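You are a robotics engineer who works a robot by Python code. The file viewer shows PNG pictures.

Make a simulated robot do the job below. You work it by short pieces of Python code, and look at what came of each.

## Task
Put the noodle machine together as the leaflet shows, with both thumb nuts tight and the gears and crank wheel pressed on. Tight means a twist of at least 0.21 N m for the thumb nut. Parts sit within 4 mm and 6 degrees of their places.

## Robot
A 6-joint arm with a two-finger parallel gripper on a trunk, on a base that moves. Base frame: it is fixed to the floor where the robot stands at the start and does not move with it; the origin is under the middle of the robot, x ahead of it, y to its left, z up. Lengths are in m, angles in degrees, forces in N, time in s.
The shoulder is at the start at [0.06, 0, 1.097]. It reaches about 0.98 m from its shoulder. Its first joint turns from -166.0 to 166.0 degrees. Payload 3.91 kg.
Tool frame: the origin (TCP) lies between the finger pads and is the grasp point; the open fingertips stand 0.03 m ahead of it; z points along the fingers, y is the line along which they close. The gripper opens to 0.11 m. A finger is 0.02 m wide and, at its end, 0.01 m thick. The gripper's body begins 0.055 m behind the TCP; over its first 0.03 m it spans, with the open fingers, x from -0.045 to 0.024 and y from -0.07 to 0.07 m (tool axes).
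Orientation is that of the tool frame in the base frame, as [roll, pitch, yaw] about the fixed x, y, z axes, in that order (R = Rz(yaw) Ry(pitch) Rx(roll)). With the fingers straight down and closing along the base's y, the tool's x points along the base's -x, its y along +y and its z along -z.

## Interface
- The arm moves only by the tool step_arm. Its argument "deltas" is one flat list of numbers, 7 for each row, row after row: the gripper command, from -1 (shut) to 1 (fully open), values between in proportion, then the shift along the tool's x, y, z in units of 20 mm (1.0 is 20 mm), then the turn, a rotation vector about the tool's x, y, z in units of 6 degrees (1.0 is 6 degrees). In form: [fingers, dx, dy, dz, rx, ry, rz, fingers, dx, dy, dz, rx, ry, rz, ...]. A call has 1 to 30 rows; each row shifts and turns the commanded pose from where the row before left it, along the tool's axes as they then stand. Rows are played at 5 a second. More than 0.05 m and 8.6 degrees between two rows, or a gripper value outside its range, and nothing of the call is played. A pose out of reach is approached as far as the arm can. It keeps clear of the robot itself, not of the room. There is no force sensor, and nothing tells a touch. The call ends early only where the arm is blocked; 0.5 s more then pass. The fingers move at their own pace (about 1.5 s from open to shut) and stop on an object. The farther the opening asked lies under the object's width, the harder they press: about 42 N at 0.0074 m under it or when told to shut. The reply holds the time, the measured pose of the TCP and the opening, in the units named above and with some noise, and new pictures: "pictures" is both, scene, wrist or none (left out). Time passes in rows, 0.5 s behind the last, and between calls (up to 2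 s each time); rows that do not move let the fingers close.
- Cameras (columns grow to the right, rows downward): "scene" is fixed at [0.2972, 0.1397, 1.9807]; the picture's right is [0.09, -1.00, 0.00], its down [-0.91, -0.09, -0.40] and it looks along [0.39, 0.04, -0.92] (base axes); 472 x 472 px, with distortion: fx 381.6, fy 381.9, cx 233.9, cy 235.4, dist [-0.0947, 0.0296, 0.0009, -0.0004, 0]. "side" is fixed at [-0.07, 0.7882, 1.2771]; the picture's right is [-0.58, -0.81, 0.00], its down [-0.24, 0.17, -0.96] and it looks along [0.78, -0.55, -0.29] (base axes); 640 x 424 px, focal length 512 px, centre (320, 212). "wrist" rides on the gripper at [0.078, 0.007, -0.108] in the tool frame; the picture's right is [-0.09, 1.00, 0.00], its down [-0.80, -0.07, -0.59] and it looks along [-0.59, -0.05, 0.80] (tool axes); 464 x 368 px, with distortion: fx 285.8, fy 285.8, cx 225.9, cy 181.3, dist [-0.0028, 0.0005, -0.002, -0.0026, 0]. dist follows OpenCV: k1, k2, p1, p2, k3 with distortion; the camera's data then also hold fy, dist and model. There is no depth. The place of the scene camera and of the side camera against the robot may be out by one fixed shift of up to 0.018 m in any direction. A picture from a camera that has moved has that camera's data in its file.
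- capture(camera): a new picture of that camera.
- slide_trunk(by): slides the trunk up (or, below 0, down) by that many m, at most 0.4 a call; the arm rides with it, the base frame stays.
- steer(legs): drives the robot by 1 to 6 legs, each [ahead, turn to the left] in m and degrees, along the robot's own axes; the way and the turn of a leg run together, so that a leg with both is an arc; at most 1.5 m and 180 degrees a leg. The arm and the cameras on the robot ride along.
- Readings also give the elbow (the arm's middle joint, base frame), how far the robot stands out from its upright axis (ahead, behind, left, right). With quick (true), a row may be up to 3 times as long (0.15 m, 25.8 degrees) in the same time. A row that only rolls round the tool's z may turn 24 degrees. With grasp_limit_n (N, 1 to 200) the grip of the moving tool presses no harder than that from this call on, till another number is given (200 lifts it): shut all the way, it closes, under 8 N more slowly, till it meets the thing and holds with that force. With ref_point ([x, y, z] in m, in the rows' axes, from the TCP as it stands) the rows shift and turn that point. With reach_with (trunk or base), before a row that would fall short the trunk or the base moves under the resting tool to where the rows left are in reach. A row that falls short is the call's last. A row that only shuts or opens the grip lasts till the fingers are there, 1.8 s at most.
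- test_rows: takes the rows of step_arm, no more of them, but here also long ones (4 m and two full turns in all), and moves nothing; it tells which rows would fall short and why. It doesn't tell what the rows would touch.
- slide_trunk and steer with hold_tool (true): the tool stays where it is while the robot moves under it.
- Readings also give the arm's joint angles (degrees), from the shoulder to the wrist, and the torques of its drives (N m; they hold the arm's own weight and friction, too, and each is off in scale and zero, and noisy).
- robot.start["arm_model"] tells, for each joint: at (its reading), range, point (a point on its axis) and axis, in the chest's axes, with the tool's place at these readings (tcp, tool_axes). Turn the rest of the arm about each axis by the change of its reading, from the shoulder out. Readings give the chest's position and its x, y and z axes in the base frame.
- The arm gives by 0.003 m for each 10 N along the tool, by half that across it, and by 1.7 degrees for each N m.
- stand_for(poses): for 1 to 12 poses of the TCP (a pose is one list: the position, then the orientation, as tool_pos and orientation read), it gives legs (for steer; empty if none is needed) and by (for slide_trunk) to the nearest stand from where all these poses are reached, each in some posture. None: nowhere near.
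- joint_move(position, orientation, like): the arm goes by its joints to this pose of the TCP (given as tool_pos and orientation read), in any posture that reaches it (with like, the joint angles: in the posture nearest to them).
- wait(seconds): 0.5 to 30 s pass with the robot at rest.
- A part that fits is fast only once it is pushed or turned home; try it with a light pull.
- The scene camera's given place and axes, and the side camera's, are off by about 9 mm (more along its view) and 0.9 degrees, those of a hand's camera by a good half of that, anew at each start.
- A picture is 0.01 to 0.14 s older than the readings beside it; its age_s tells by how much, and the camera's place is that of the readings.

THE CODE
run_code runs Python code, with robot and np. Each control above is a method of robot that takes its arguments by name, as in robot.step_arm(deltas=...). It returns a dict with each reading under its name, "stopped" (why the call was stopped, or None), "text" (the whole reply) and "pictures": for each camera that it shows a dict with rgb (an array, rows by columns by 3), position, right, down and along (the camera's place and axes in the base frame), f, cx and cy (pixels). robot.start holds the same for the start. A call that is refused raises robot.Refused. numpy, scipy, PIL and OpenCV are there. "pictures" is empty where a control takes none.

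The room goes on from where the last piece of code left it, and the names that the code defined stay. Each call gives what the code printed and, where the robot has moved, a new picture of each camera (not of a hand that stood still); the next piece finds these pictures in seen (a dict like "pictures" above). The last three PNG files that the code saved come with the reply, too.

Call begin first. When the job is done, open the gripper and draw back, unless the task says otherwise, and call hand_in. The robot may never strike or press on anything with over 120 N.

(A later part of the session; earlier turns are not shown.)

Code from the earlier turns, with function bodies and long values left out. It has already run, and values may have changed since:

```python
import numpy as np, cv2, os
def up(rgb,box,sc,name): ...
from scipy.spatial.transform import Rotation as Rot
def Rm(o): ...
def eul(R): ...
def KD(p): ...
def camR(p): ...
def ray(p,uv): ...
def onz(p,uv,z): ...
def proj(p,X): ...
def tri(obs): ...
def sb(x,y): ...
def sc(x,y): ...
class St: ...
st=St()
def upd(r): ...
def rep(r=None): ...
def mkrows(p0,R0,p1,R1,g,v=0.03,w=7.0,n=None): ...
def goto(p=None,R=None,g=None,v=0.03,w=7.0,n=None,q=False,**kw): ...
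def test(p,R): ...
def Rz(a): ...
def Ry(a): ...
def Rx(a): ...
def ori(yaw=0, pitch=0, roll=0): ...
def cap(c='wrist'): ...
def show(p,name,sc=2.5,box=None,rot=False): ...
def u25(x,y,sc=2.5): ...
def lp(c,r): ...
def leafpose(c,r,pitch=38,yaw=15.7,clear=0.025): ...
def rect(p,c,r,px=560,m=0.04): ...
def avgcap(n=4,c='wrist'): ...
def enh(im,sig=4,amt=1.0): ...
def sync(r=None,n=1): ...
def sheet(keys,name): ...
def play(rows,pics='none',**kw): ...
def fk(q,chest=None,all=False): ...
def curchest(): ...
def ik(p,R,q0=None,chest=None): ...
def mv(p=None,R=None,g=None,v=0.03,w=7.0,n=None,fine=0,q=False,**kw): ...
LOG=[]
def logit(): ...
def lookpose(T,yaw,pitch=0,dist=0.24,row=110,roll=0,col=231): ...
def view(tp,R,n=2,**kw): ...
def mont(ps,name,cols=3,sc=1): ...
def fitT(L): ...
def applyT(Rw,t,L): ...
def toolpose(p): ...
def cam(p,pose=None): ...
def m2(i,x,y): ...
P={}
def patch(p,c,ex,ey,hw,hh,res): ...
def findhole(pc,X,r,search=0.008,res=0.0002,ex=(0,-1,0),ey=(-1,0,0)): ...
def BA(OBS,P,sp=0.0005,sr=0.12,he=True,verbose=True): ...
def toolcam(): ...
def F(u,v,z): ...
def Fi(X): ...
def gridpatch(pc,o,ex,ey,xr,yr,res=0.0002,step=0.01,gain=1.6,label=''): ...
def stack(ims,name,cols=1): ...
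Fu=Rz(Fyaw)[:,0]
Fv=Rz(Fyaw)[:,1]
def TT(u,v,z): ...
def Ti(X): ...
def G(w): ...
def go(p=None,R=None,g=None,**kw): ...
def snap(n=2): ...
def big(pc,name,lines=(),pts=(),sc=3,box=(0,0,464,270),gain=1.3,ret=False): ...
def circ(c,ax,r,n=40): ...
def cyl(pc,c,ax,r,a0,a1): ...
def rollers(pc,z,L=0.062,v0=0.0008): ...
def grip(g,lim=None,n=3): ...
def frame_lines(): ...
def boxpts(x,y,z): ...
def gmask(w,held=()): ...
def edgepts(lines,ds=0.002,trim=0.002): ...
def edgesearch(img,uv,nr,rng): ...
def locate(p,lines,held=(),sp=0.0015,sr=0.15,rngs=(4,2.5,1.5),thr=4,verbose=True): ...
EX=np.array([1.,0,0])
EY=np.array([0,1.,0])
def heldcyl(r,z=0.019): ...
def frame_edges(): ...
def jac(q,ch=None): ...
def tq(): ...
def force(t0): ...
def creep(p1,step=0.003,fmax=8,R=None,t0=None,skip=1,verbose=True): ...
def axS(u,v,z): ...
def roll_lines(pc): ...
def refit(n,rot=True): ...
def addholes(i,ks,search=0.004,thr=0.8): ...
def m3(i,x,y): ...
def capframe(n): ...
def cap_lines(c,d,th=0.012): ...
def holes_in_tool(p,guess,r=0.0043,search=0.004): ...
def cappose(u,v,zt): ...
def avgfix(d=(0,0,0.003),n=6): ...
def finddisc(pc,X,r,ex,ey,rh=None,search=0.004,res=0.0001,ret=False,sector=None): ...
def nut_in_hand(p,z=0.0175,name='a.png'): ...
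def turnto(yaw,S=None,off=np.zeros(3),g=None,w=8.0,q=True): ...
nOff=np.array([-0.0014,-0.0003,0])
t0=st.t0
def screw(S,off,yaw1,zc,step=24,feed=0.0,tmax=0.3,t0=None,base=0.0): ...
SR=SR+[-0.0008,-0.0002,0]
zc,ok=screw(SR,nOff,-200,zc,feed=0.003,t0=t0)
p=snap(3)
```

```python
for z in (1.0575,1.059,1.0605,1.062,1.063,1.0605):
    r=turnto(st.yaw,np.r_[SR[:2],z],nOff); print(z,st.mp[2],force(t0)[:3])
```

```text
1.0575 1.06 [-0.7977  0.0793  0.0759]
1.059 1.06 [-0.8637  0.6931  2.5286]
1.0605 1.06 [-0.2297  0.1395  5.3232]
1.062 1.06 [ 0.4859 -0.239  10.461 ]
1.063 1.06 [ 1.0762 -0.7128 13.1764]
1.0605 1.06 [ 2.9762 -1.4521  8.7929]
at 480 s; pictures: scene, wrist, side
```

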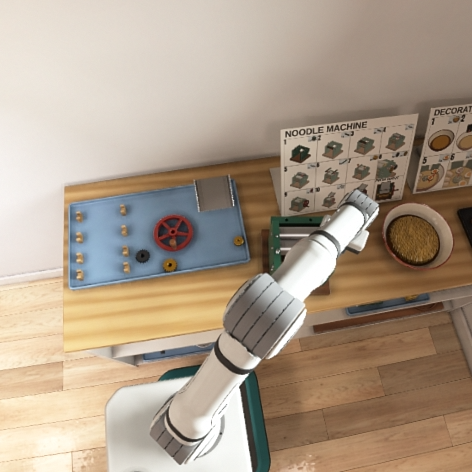

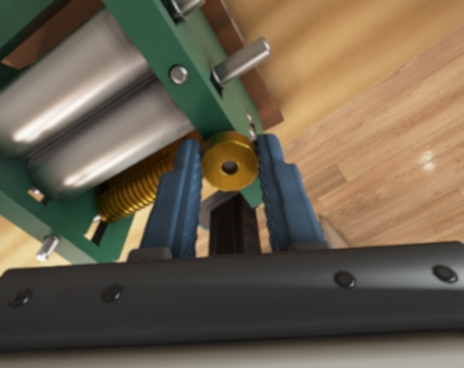

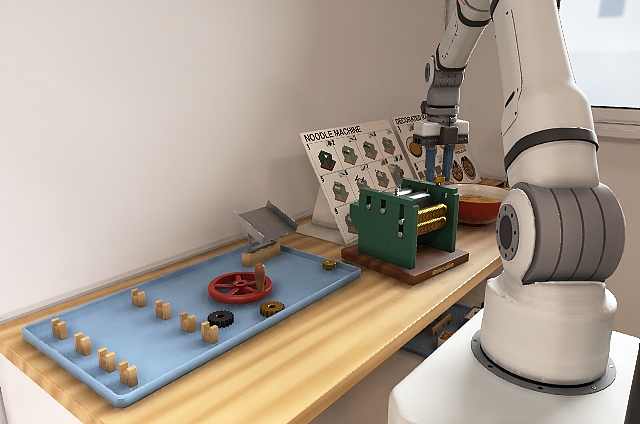

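```python
Z0=np.zeros(3)
def rollback(S,zc,dyaw=330):
    grip(G(0.044),n=1)
    turnto(st.yaw,np.r_[S[:2],zc],Z0)
    n=int(np.ceil(dyaw/22)); # pure rolls; tool z is down, so +yaw is -rz
    play([[st.g,0,0,0,0,0,-dyaw/n/6]]*n); st.yaw+=dyaw; logit()
turnto(st.yaw,np.r_[SR[:2],1.0583],nOff)
rollback(SR,1.0590); rep(); print(st.last['joint angles'])
p=snap(3); nut_in_hand(p,name='b.png')
grip(-1); print(force(t0))
zc,ok=screw(SR,Z0,-200,1.0585,step=33,feed=0.002,t0=t0)
p=snap(3); nut_in_hand(p)
```

```text
t 481.2 pos [0.6774, -0.0744, 1.0611] ori [179.7, -0.2, -19.6] w 0.0441 err mm [1.1 0.8 2.8] deg [-0.4 -0.1  0.4] stop None
t 485.3 pos [0.6757, -0.0746, 1.0597] ori [-179.7, -0.2, -49.7] w 0.0441 err mm [ 0.6 -0.2  0.7] deg [ 0.  -0.4  0.3] stop None
[49.7, 28.8, 0.0, 93.5, 0.2, 57.5, -165.6]
hole (array([-0.0005,  0.0004,  0.0175]), np.float32(0.96555793)) disc (array([-0.0007, -0.0003,  0.0175]), np.float64(0.014638146843757692), 33, 0.5299653535637732)
t 486.4 pos [0.6752, -0.075, 1.0593] ori [-179.8, -0.3, -49.7] w 0.0279 err mm [ 0.1 -0.6  0.3] deg [-0.1 -0.3  0.3] stop None
[-1.6469  1.8991 -1.1016  0.0293 -0.1425  0.0253]
yaw 97 J7 -132 zc 1058.3 zm 1060.1 T7 0.03 lag 0.0 F [ 1.9  3.7 -0.2] dxy [ 0.1 -2.3] w 0.0279
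yaw 64 J7 -99 zc 1058.1 zm 1060.0 T7 -0.01 lag 0.0 F [ 3.1  0.4 -0.9] dxy [-0.4 -2.2] w 0.0279
yaw 31 J7 -66 zc 1057.9 zm 1060.4 T7 0.06 lag 0.1 F [2.9 0.3 2. ] dxy [-1.4 -1.3] w 0.0279
yaw -2 J7 -33 zc 1057.8 zm 1060.3 T7 0.01 lag -0.1 F [ 2.5 -0.2  1.5] dxy [-1.5 -0.8] w 0.0279
yaw -35 J7 0 zc 1057.6 zm 1059.0 T7 0.03 lag -0.0 F [ 1.8  0.5 -0.3] dxy [-0.5 -1.2] w 0.0279
yaw -68 J7 33 zc 1057.4 zm 1058.9 T7 -0.01 lag -0.1 F [-0.8 -2.5  2.2] dxy [-0.1 -0.9] w 0.0279
yaw -101 J7 66 zc 1057.2 zm 1059.5 T7 0.05 lag 0.1 F [-1.1  0.4  2.1] dxy [0.2 0.4] w 0.0279
yaw -134 J7 99 zc 1057.0 zm 1059.3 T7 0.01 lag 0.3 F [-0.1 -0.1  1.4] dxy [0.7 0.2] w 0.0279
yaw -167 J7 132 zc 1056.8 zm 1059.2 T7 0.1 lag 0.4 F [-2.2 -0.5  2. ] dxy [ 0.8 -0.4] w 0.0279
yaw -200 J7 165 zc 1056.7 zm 1058.7 T7 0.06 lag -0.0 F [-2.9 -0.6  2. ] dxy [ 1.  -1.2] w 0.0279
hole (array([-0.0013, -0.    ,  0.0175]), np.float32(0.8741079)) disc (array([-0.0023,  0.0002,  0.0175]), np.float64(0.013643035696066293), 33, 0.2405628606753459)
at 499 s; pictures: scene, wrist, side, b.png, a.png
```

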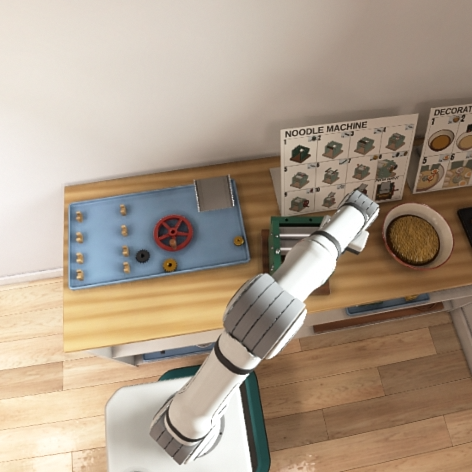

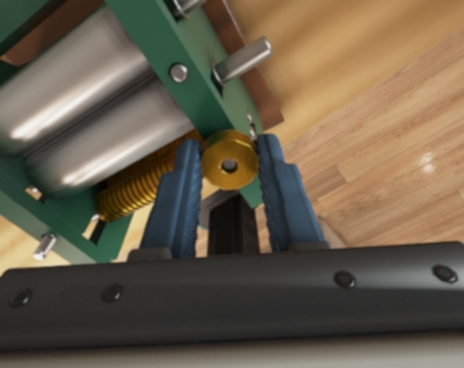

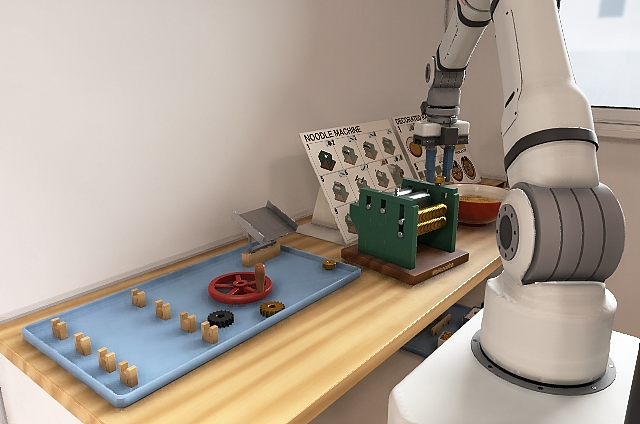

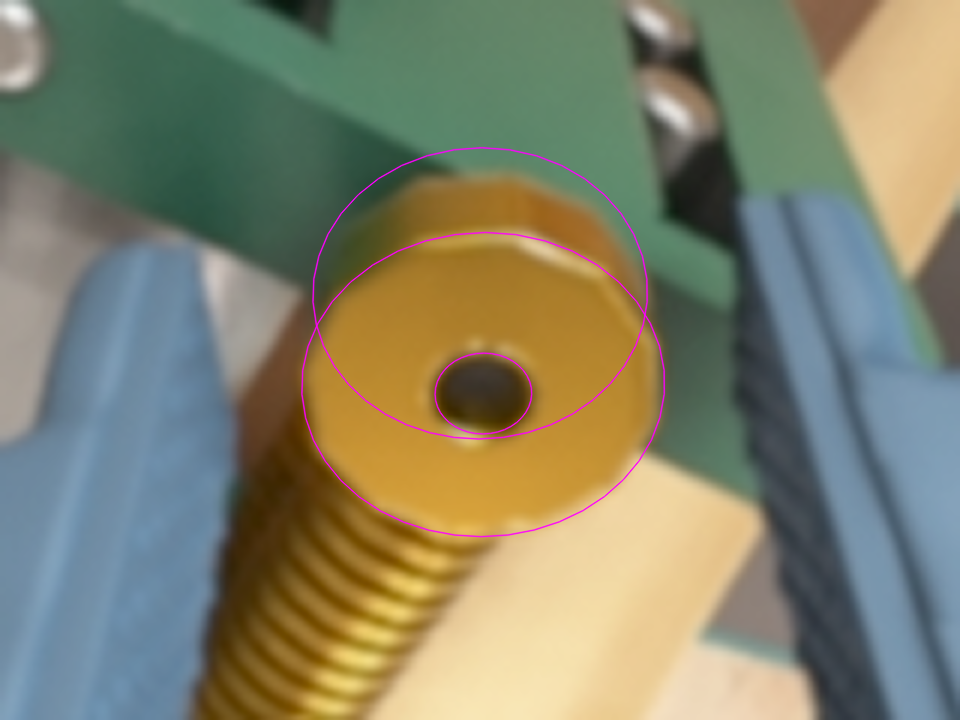

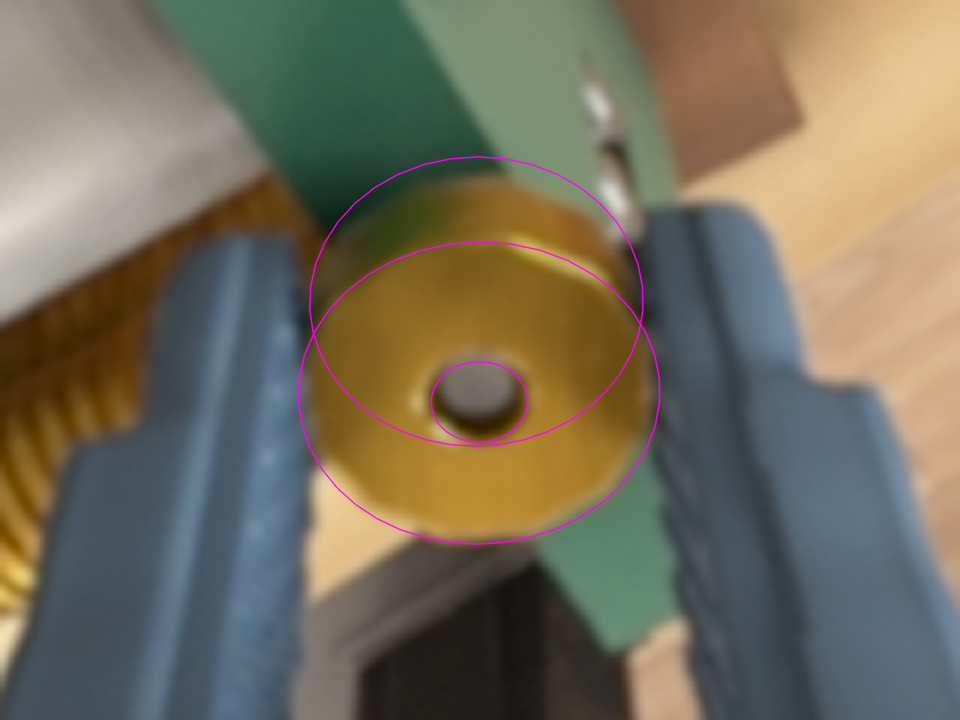

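```python
for k in range(2):
    rollback(SR,zc+0.0003)
    grip(-1,lim=16)
    zc,ok=screw(SR,Z0,-200,zc,step=16.5,feed=0.0018,t0=t0,tmax=0.2,base=0.03)
    if not ok: break
p=snap(3); nut_in_hand(p)
```

```text
t 500.1 pos [0.6753, -0.0751, 1.059] ori [180.0, -0.1, -20.1] w 0.0443 err mm [ 0.2 -0.7  2.3] deg [-0.  -0.1 -0.1] stop None
t 505.4 pos [0.6746, -0.0756, 1.0599] ori [-179.9, -0.3, -49.9] w 0.0286 err mm [-0.5 -1.2  2.9] deg [-0.2 -0.3  0.1] stop None
yaw 114 J7 -149 zc 1056.6 zm 1059.9 T7 0.06 lag 0.4 F [-0.4  2.8 -0.5] dxy [-0.6 -1.2] w 0.0286
yaw 97 J7 -132 zc 1056.5 zm 1059.8 T7 0.08 lag 0.3 F [ 2.6  2.8 -0.7] dxy [-0.7 -1.3] w 0.0286
yaw 80 J7 -116 zc 1056.4 zm 1060.6 T7 0.05 lag 0.3 F [ 2.7  2.7 -2.7] dxy [0.9 0.7] w 0.0286
yaw 64 J7 -99 zc 1056.3 zm 1060.6 T7 0.11 lag 0.1 F [ 3.3 -0.2 -0.1] dxy [0.7 0.7] w 0.0286
yaw 48 J7 -82 zc 1056.3 zm 1060.5 T7 0.06 lag 0.3 F [ 2.6  2.2 -0.4] dxy [0.5 0.8] w 0.0286
yaw 31 J7 -66 zc 1056.2 zm 1060.4 T7 0.11 lag 0.2 F [ 2.1 -0.1 -0.2] dxy [0.4 0.9] w 0.0286
yaw 14 J7 -50 zc 1056.1 zm 1059.8 T7 0.1 lag 0.3 F [-0.9 -0.1 -0.4] dxy [-0.1 -0.5] w 0.0286
yaw -2 J7 -33 zc 1056.0 zm 1059.7 T7 0.06 lag 0.3 F [ 3.4 -0.4 -0.6] dxy [ 0.  -0.3] w 0.0286
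yaw -18 J7 -16 zc 1055.9 zm 1059.7 T7 0.02 lag 0.1 F [ 3.2 -0.2  1.7] dxy [ 0.1 -0.2] w 0.0286
yaw -35 J7 0 zc 1055.8 zm 1059.6 T7 -0.01 lag 0.1 F [ 3.9 -0.1  1.9] dxy [0.2 0. ] w 0.0286
yaw -52 J7 16 zc 1055.8 zm 1059.4 T7 0.09 lag 0.2 F [0.3 0.1 1.4] dxy [-0.5  0.1] w 0.0286
yaw -68 J7 33 zc 1055.7 zm 1059.3 T7 0.03 lag 0.0 F [ 0.4 -0.2  1.3] dxy [-0.3  0.1] w 0.0286
yaw -84 J7 50 zc 1055.6 zm 1059.3 T7 0.05 lag 0.1 F [-0.6  0.4 -0. ] dxy [-0.2  0.1] w 0.0286
yaw -101 J7 66 zc 1055.5 zm 1059.2 T7 -0.01 lag 0.2 F [ 0.1 -0.3 -0.2] dxy [0.  0.1] w 0.0286
yaw -118 J7 82 zc 1055.4 zm 1059.4 T7 0.08 lag 0.4 F [ 1.1 -0.7  2.3] dxy [0.8 0.3] w 0.0286
yaw -134 J7 99 zc 1055.3 zm 1059.3 T7 0.06 lag 0.1 F [ 0.9 -0.4  2.2] dxy [1.  0.2] w 0.0286
yaw -150 J7 115 zc 1055.3 zm 1059.3 T7 0.08 lag 0.3 F [ 0.4 -0.3  1.9] dxy [1.  0.1] w 0.0286
yaw -167 J7 132 zc 1055.2 zm 1059.2 T7 0.09 lag -0.0 F [ 0.5 -0.2 -0.5] dxy [ 1.1 -0.1] w 0.0286
yaw -184 J7 148 zc 1055.1 zm 1059.1 T7 0.05 lag 0.4 F [ 0.8 -0.5  1.8] dxy [ 1.1 -0.2] w 0.0286
yaw -200 J7 165 zc 1055.0 zm 1059.1 T7 0.01 lag 0.4 F [0.3 0.3 2.2] dxy [ 0.8 -0.7] w 0.0286
t 525.2 pos [0.6759, -0.0768, 1.0595] ori [179.8, -0.4, -19.6] w 0.0434 err mm [ 0.8 -2.4  4.5] deg [-0.3 -0.3  0.4] stop None
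t 531.1 pos [0.6764, -0.0759, 1.0603] ori [-179.9, -0.2, -49.9] w 0.0286 err mm [ 1.3 -1.5  5. ] deg [-0.1 -0.2  0.1] stop None
yaw 114 J7 -149 zc 1054.9 zm 1060.2 T7 0.09 lag 0.3 F [-0.2  2.9 -0.2] dxy [ 1.1 -1.6] w 0.0286
yaw 97 J7 -132 zc 1054.9 zm 1060.2 T7 0.1 lag 0.4 F [0.3 2.7 2. ] dxy [ 0.8 -1.6] w 0.0286
yaw 80 J7 -116 zc 1054.8 zm 1059.1 T7 0.06 lag 0.3 F [0.3 3.1 1.8] dxy [ 0.7 -1.2] w 0.0286
yaw 64 J7 -99 zc 1054.7 zm 1059.1 T7 0.04 lag 0.4 F [2.2 3.5 1.7] dxy [ 0.4 -1.2] w 0.0286
yaw 48 J7 -83 zc 1054.6 zm 1059.0 T7 0.04 lag 0.7 F [1.5 3.4 1.8] dxy [ 0.3 -1. ] w 0.0286
yaw 31 J7 -66 zc 1054.5 zm 1059.9 T7 0.07 lag 0.4 F [2.5 2.9 1. ] dxy [-1.9 -0.5] w 0.0286
yaw 14 J7 -50 zc 1054.4 zm 1059.8 T7 0.06 lag 0.3 F [2.9 0.1 2.6] dxy [-2.  -0.3] w 0.0286
yaw -2 J7 -33 zc 1054.4 zm 1059.8 T7 0.07 lag 0.4 F [3.7 0.4 2. ] dxy [-2.  0.] w 0.0286
yaw -18 J7 -16 zc 1054.3 zm 1058.3 T7 0.04 lag -0.0 F [ 4.1 -0.2  1.7] dxy [-0.7  1. ] w 0.0286
yaw -35 J7 0 zc 1054.2 zm 1058.3 T7 0.05 lag 0.3 F [ 4.  -0.5  1.9] dxy [-0.6  1.2] w 0.0286
yaw -52 J7 16 zc 1054.1 zm 1058.2 T7 0.07 lag 0.2 F [ 1.5 -2.9  2. ] dxy [-0.5  1.3] w 0.0286
yaw -68 J7 33 zc 1054.0 zm 1058.2 T7 0.11 lag 0.3 F [ 2.6 -0.   2.6] dxy [-0.2  1.4] w 0.0286
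yaw -84 J7 49 zc 1053.9 zm 1058.5 T7 0.1 lag 0.3 F [ 3.7 -2.9  1.9] dxy [ 0.1 -0.9] w 0.0286
yaw -101 J7 66 zc 1053.9 zm 1058.5 T7 0.05 lag 0.2 F [ 1.3 -3.5  1.5] dxy [ 0.2 -1. ] w 0.0286
yaw -118 J7 82 zc 1053.8 zm 1058.4 T7 0.09 lag 0.2 F [ 0.6 -1.   2.4] dxy [ 0.4 -1. ] w 0.0286
yaw -134 J7 99 zc 1053.7 zm 1058.4 T7 0.03 lag 0.3 F [ 0.6 -0.2  2. ] dxy [ 0.6 -1.1] w 0.0286
yaw -150 J7 116 zc 1053.6 zm 1058.7 T7 0.02 lag 0.1 F [0.3 0.2 8. ] dxy [0.4 0.5] w 0.0286
yaw -167 J7 132 zc 1053.5 zm 1058.7 T7 0.08 lag 0.2 F [-1.1 -1.7  8.2] dxy [0.5 0.3] w 0.0286
yaw -184 J7 148 zc 1053.4 zm 1058.6 T7 0.05 lag 0.4 F [-2.1  1.6  7.8] dxy [0.5 0.2] w 0.0286
yaw -200 J7 165 zc 1053.4 zm 1058.6 T7 0.12 lag 0.3 F [-1.4  1.9  7.6] dxy [0.4 0. ] w 0.0286
hole (array([0.0002, 0.0001, 0.0175]), np.float32(0.5049136)) disc (array([-0.0004,  0.0004,  0.0175]), np.float64(0.013711771877826077), 33, 0.2546104274515467)
at 550 s; pictures: scene, wrist, side, a.png
```

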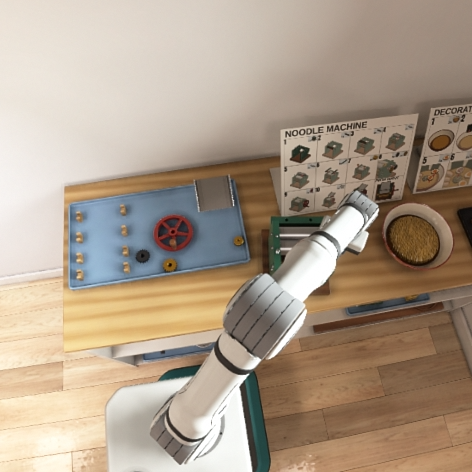

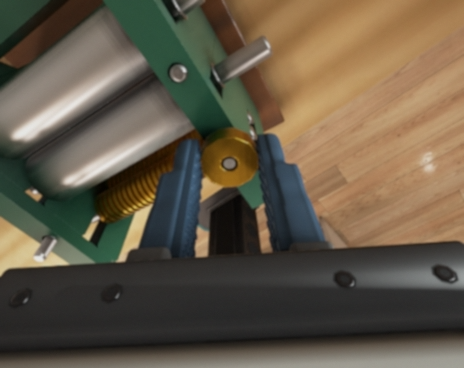

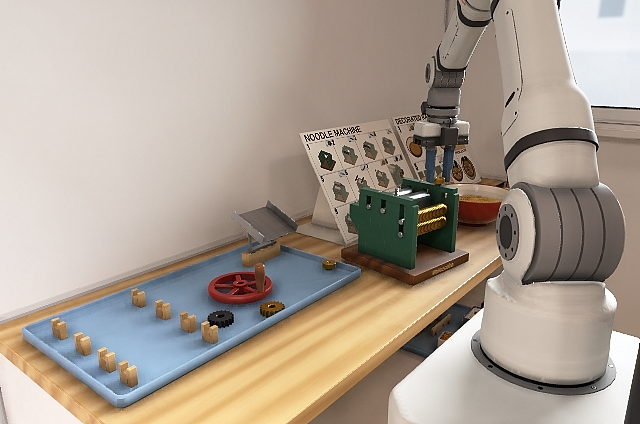

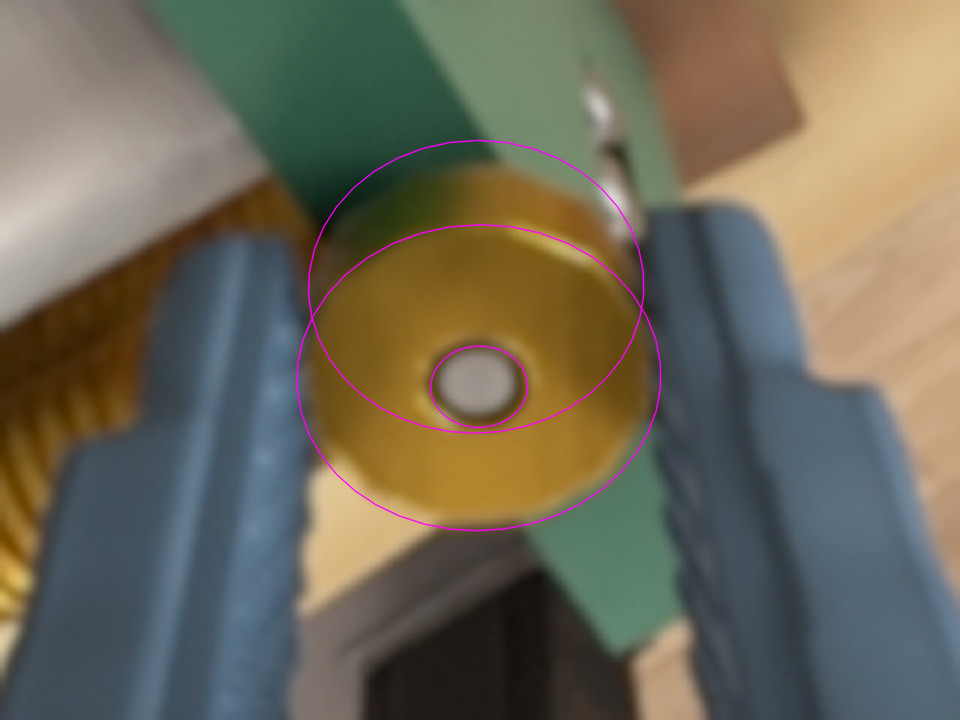

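```python
rollback(SR,zc)
avgfix(d=(0,0,0.002),n=5)
turnto(st.yaw,np.r_[SR[:2],1.0565],Z0,q=False)
p=snap(3); nut_in_hand(p,name='b.png')
```

```text
t 551.5 pos [0.6745, -0.0748, 1.0603] ori [179.8, -0.4, -19.7] w 0.0435 err mm [-0.6 -0.4  6.9] deg [-0.3 -0.3  0.3] stop None
avg err [0.2 0.3 6.8] sd [0.4 0.8 0.4] rot [-0.27 -0.22  0.27]
t 558.4 pos [0.6747, -0.0745, 1.0567] ori [-179.6, 0.2, -50.4] w 0.0435 err mm [-0.4 -0.1  0.2] deg [ 0.4 -0.2 -0.4] stop None
hole (array([-0.0009,  0.0002,  0.0175]), np.float32(0.5989001)) disc (array([-0.0002, -0.0005,  0.0175]), np.float64(0.015001546401287428), 31, 0.3435236629751768)
at 558 s; pictures: scene, wrist, side, b.png
```

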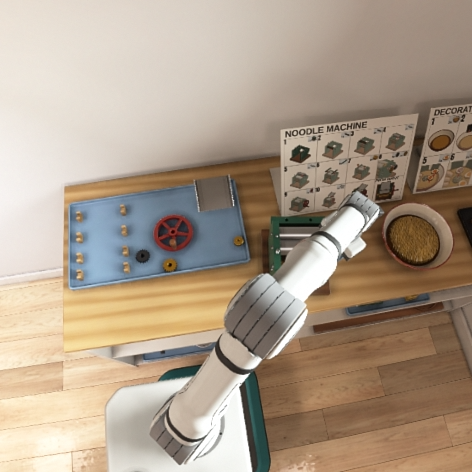

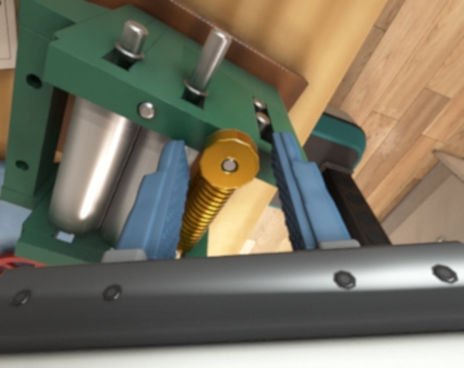

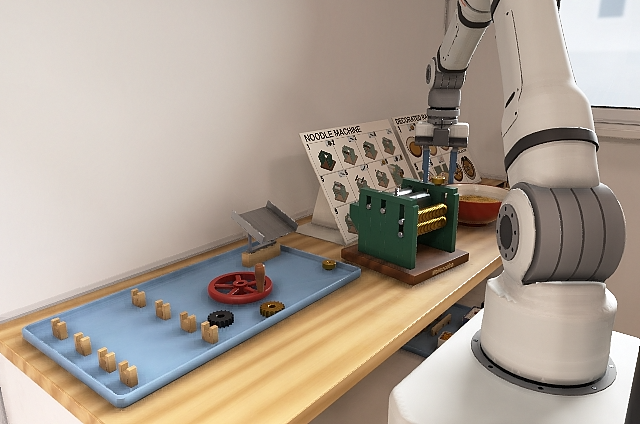

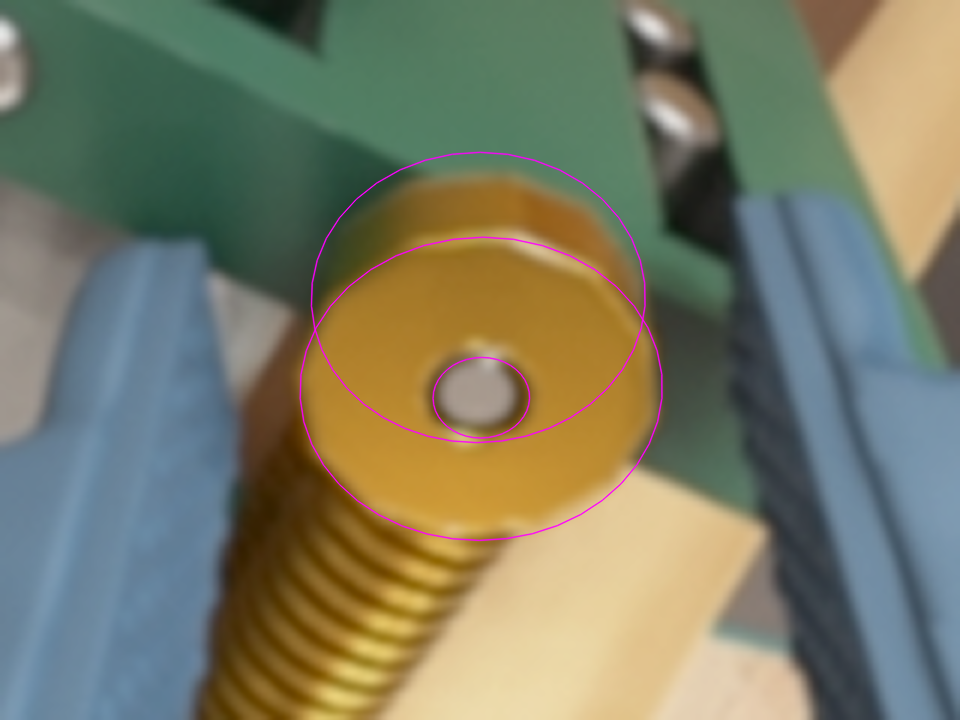

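```python
def screw2(yaw1,step=15,pitch=0.0015,tmax=0.2,base=0.05,t0=None,verbose=True):
    acc=0
    while st.yaw>yaw1+1e-6:
        dy=min(step,st.yaw-yaw1); acc+=pitch*dy/360; rows=[]
        if acc>=0.0004: rows.append([st.g,0,0,0.02,0,0,0]); acc-=0.0004
        n=int(np.ceil(dy/7.6)); rows+=[[st.g,0,0,0,0,0,dy/n/6]]*n
        r=play(rows); st.yaw-=dy; f=force(t0); tz=r['joint torques'][6]
        lag=np.degrees(Rot.from_matrix(st.mR@st.R.T).as_rotvec())[2]
        if verbose or tz-base>0.1: print('yaw %.0f J7 %.1f zc %.1f zm %.1f'%(st.yaw,r['joint angles'][6],st.p[2]*1e3,st.mp[2]*1e3),'T7',tz,'lag %.1f'%lag,'F',np.round(f[:3],1),'w',r['width'])
        if abs(tz-base)>tmax or np.linalg.norm(f[:3])>20: print('stop'); return False
    return True
grip(-1,lim=16)
ok=screw2(-200,t0=t0)
p=snap(3); nut_in_hand(p)
```

```text
t 560.6 pos [0.6746, -0.0745, 1.0562] ori [-179.9, 0.1, -50.2] w 0.0288 err mm [-0.5 -0.1 -0.3] deg [ 0.1 -0.  -0.2] stop None
yaw 115 J7 -150.3 zc 1056.5 zm 1056.4 T7 0.04 lag -0.0 F [0.3 3.  4.4] w 0.0288
yaw 100 J7 -135.3 zc 1056.5 zm 1056.4 T7 0.04 lag 0.1 F [-0.   0.3  2.7] w 0.0288
yaw 85 J7 -120.2 zc 1056.5 zm 1056.3 T7 0.0 lag 0.1 F [-0.1  0.3  2.5] w 0.0288
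yaw 70 J7 -105.1 zc 1056.5 zm 1056.2 T7 0.05 lag -0.0 F [2.5 0.4 2.5] w 0.0288
yaw 55 J7 -89.9 zc 1056.5 zm 1056.2 T7 0.09 lag -0.1 F [ 1.7 -0.8  4.8] w 0.0288
yaw 40 J7 -75.3 zc 1056.5 zm 1056.2 T7 0.1 lag 0.1 F [1.2 0.  5.4] w 0.0288
yaw 25 J7 -60.1 zc 1056.1 zm 1056.1 T7 0.06 lag -0.1 F [2.4 0.3 3. ] w 0.0288
yaw 10 J7 -44.9 zc 1056.1 zm 1056.1 T7 0.07 lag -0.2 F [ 3.6 -0.6  2.9] w 0.0288
yaw -5 J7 -30.2 zc 1056.1 zm 1056.1 T7 0.12 lag 0.3 F [ 3.7 -0.4  2.6] w 0.0288
yaw -20 J7 -15.1 zc 1056.1 zm 1056.1 T7 0.26 lag 0.2 F [ 3.9 -1.   2.9] w 0.0288
stop
hole (array([-0.001 , -0.0009,  0.0175]), np.float32(0.41139427)) disc (array([-0.0006,  0.0007,  0.0175]), np.float64(0.01474871672782613), 34, 0.24077169983373367)
at 568 s; pictures: scene, wrist, side, a.png
```

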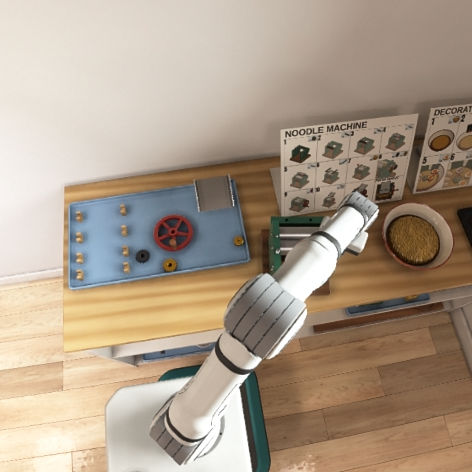

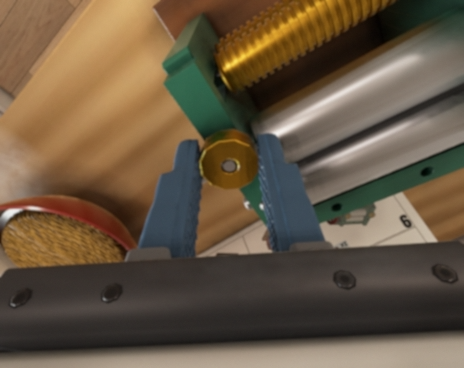

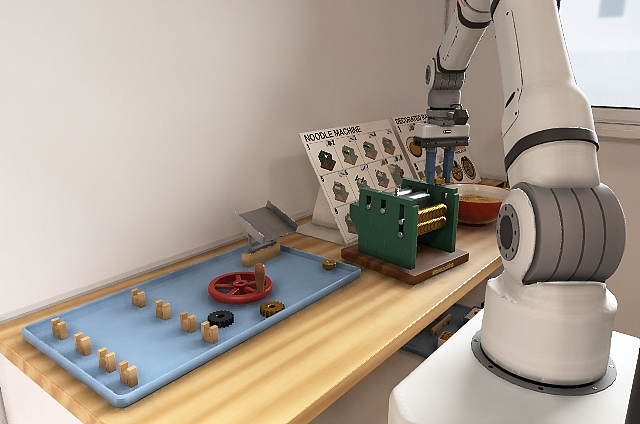

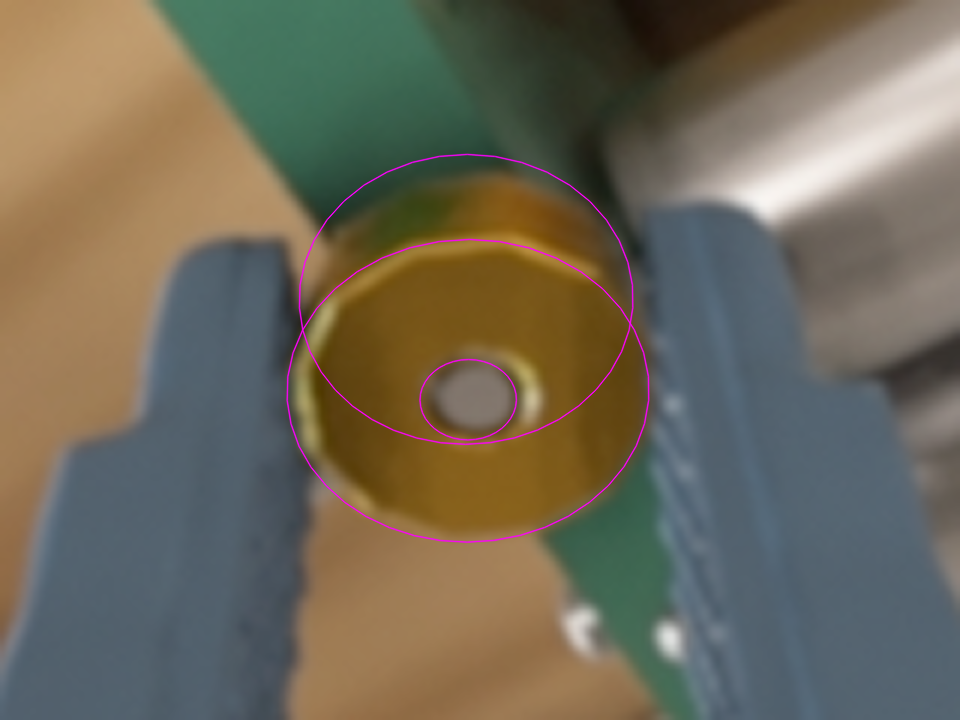

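```python
def t7(n=5):
    v=[]
    for i in range(n):
        r=play([[st.g,0,0,0,0,0,0]]); v.append(r['joint torques'][6])
    return float(np.mean(v))
def tighten(target=0.44,step=3,maxn=25):
    for i in range(maxn):
        r=play([[st.g,0,0,0,0,0,step/6]]); st.yaw-=step; t_=r['joint torques'][6]; m=t7(3)
        print('yaw',st.yaw,'J7',r['joint angles'][6],'T7',t_,'mean %.3f'%m,'w',r['width'])
        if m>target or r['joint angles'][6]>166: break
grip(-1,lim=25,n=2); print(t7())
tighten()
p=snap(3); nut_in_hand(p)
```

```text
t 568.8 pos [0.6731, -0.0756, 1.0561] ori [-180.0, 0.0, 160.0] w 0.0284 err mm [-2.  -1.2  0. ] deg [-0. -0. -0.] stop None
0.11599999999999999
yaw -23 J7 -12.0 T7 0.23 mean 0.190 w 0.0284
yaw -26 J7 -9.4 T7 0.3 mean 0.163 w 0.0284
yaw -29 J7 -6.7 T7 0.22 mean 0.223 w 0.0284
yaw -32 J7 -3.5 T7 0.25 mean 0.193 w 0.0284
yaw -35 J7 -0.8 T7 0.2 mean 0.227 w 0.0284
yaw -38 J7 2.4 T7 0.29 mean 0.240 w 0.0284
yaw -41 J7 5.2 T7 0.32 mean 0.210 w 0.0284
yaw -44 J7 8.2 T7 0.34 mean 0.253 w 0.0284
yaw -47 J7 11.0 T7 0.39 mean 0.237 w 0.0284
yaw -50 J7 13.8 T7 0.37 mean 0.263 w 0.0284
yaw -53 J7 17.0 T7 0.29 mean 0.267 w 0.0284
yaw -56 J7 19.8 T7 0.28 mean 0.323 w 0.0284
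yaw -59 J7 23.1 T7 0.38 mean 0.260 w 0.0284
yaw -62 J7 25.9 T7 0.46 mean 0.277 w 0.0284
yaw -65 J7 28.8 T7 0.42 mean 0.287 w 0.0284
yaw -68 J7 32.0 T7 0.43 mean 0.317 w 0.0284
yaw -71 J7 35.2 T7 0.44 mean 0.267 w 0.0284
yaw -74 J7 38.0 T7 0.44 mean 0.280 w 0.0284
yaw -77 J7 41.3 T7 0.47 mean 0.317 w 0.0288
yaw -80 J7 44.1 T7 0.49 mean 0.310 w 0.0285
yaw -83 J7 47.1 T7 0.5 mean 0.310 w 0.0285
yaw -86 J7 50.0 T7 0.53 mean 0.353 w 0.0284
yaw -89 J7 53.1 T7 0.46 mean 0.317 w 0.0284
yaw -92 J7 56.5 T7 0.38 mean 0.320 w 0.0287
yaw -95 J7 59.3 T7 0.4 mean 0.293 w 0.0291
hole (array([-0.0009, -0.0002,  0.0175]), np.float32(0.5148394)) disc (array([ 0.0015, -0.0007,  0.0175]), np.float64(0.015028750169468549), 34, 0.15445364143178225)
at 607 s; pictures: scene, wrist, side, a.png
```

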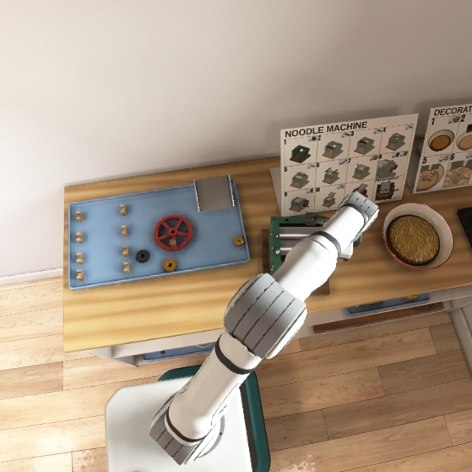

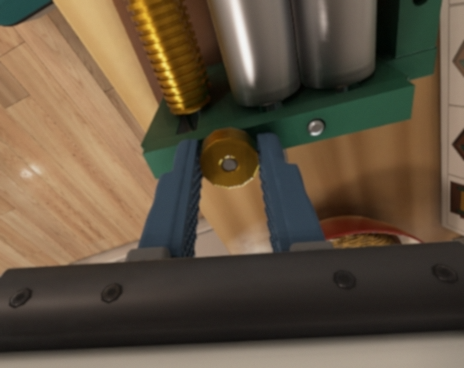

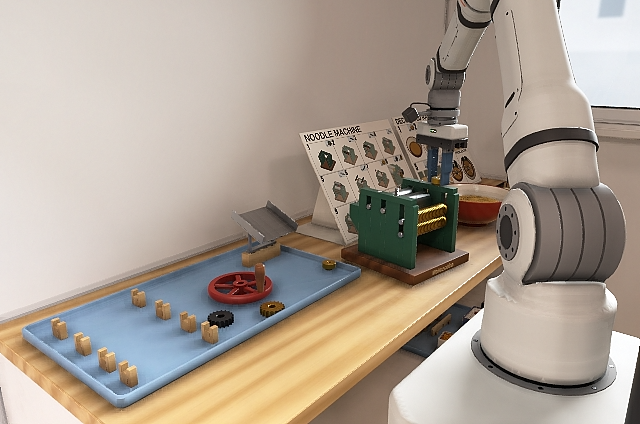

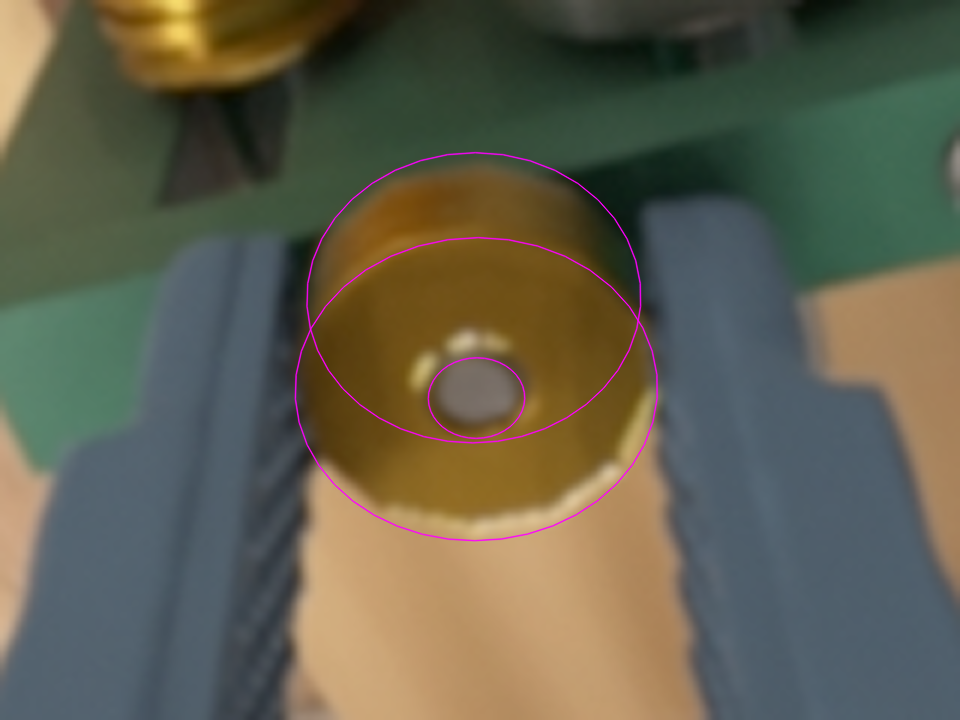

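```python
grip(G(0.044),lim=200,n=2)
print('free T7',t7())
go(st.p+[0,0,0.03],v=0.01,q=True); go(st.p+[0,0,0.04],q=True)
turnto(-74.7,P['n2']+[-0.01,0,0.24]); 
n0=len(LOG)
for z in (0.19,0.15,0.11,0.08,0.06): turnto(-74.7,P['n2']+[0,0,z])
refit(5,rot=False)
turnto(-74.7,P['n2']+[0,0,0.045],q=False)
p=snap(); tp,tR=toolpose(p); tc=dict(toolcam(),rgb=p['rgb']); g0=tR.T@(P['n2']-tp); print(g0)
print(holes_in_tool(p,[g0],r=0.0042), finddisc(tc,g0,0.0148,EX,EY,sector=[(80,280)]))
stack([gridpatch(tc,g0*[0,0,1],EY,EX,(-0.03,0.03),(0.03,-0.03),res=0.00008,step=0.005,gain=1.2)],'a.png')
```

```text
t 608.3 pos [0.6736, -0.0762, 1.0567] ori [180.0, 0.1, 85.0] w 0.0437 err mm [-1.5 -1.8  0.6] deg [-0.1  0.  -0. ] stop None
free T7 0.038
shift [ 0.8315 -1.6622 -0.6242]
t 618.9 pos [0.7411, 0.178, 0.9203] ori [180.0, -0.1, 105.2] w 0.0437 err mm [-1.1 -0.4  0.4] deg [ 0.1  0.  -0.1] stop None
[-0.0001  0.0007  0.0454]
[(array([-0.0003, -0.0007,  0.0454]), np.float32(0.86611944))] (array([-0.0012,  0.0005,  0.0454]), np.float64(0.014471466524964022), 67, 0.2501157867370486)
at 619 s; pictures: scene, wrist, side, a.png
```

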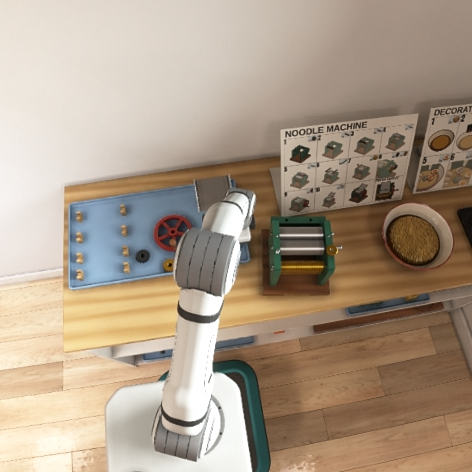

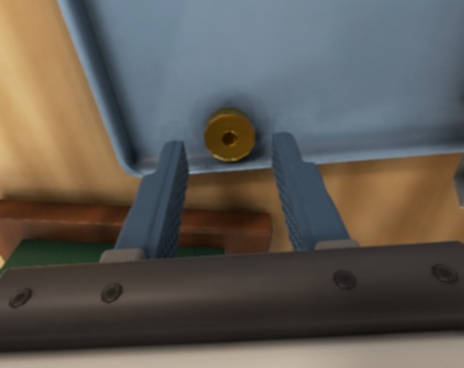

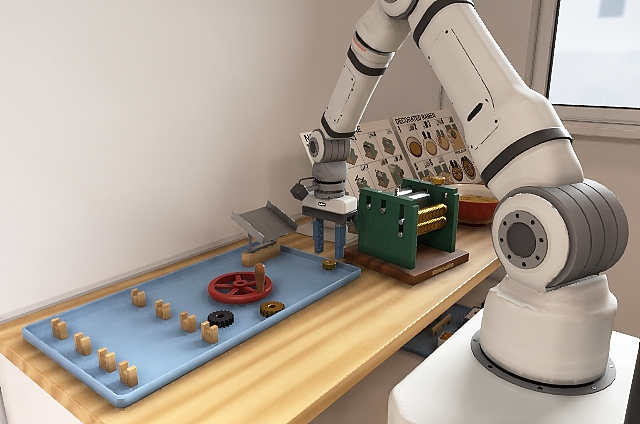

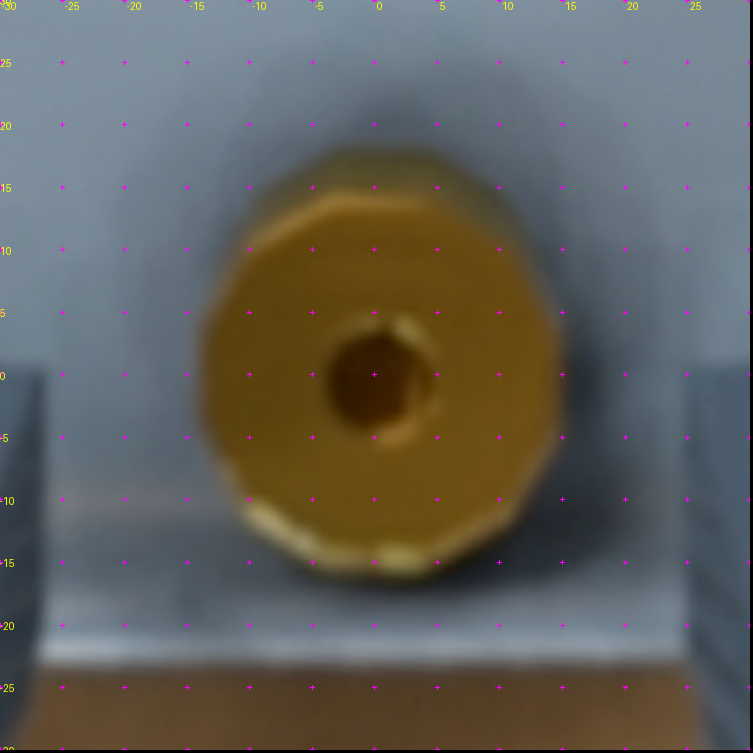

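```python
go(st.p+st.R@[-0.0008,0.0004,0.010],v=0.005,q=True)
creep(st.p+[0,0,-0.018],0.006,fmax=5)
grip(-1)
go(st.p+[0,0,0.02],v=0.007,q=True); go(st.p+[0,0.005,0.08],v=0.02,q=True)
p=snap(3); nutT=nut_in_hand(p,name='b.png')
SL=F(-0.1143,0.072,1.0384)
go(st.p+[0,0,0.14],q=True)
turnto(-42,SL+[0,0,0.085],q=False)
pa=snap(3)
turnto(138,SL+[0,0,0.085],q=False); print(st.last['joint angles'])
pb=snap(3)
stack([gridpatch(cam(x),SL,Fv,Fu,(0.015,-0.015),(0.015,-0.015),res=0.00005,step=0.002,gain=1.0) for x in(pa,pb)],'a.png',2)
print([Fi(toolpose(x)[0]) for x in (pa,pb)],[Fi(cam(x)['position']) for x in (pa,pb)])
```

```text
cmd [-21.1 172.2 903.9] meas-cmd [-0.6  0.6  2.4] F [0. 0. 0.] M [0. 0. 0.] w 0.0437
cmd [-21.1 172.2 897.9] meas-cmd [-1.   0.1  1.9] F [-1.5  0.1 -0. ] M [-0.02 -0.24  0.  ] w 0.0437
cmd [-21.1 172.2 891.9] meas-cmd [-0.6  0.5  2. ] F [-1.7  0.   0.6] M [-0.04 -0.31  0.  ] w 0.0437
t 622.7 pos [0.742, 0.1782, 0.8938] ori [180.0, -0.1, 105.2] w 0.028 err mm [-0.8  0.5  1.9] deg [ 0.1  0.  -0.1] stop None
hole (array([ 0.0003, -0.0008,  0.0175]), np.float32(0.76932955)) disc (array([-0.0011, -0.0007,  0.0175]), np.float64(0.013532718619141295), 34, 0.2650156371477962)
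t 628.2 pos [0.6594, 0.0695, 1.123] ori [-180.0, -0.2, 137.9] w 0.028 err mm [-1.2  1.1 -0.4] deg [ 0.1  0.1 -0.1] stop None
t 633.2 pos [0.6595, 0.0684, 1.1241] ori [-179.8, 0.1, -42.1] w 0.028 err mm [-1.1  0.   0.7] deg [ 0.2 -0.1 -0.1] stop None
[36.5, 14.3, 0.0, 104.9, 0.2, 60.8, -159.8]
[array([-0.1153,  0.0726,  1.1239]), array([-0.1149,  0.0723,  1.124 ])] [array([-0.1639,  0.1331,  1.2252]), array([-0.0662,  0.0113,  1.225 ])]
at 633 s; pictures: scene, wrist, side, b.png, a.png
```

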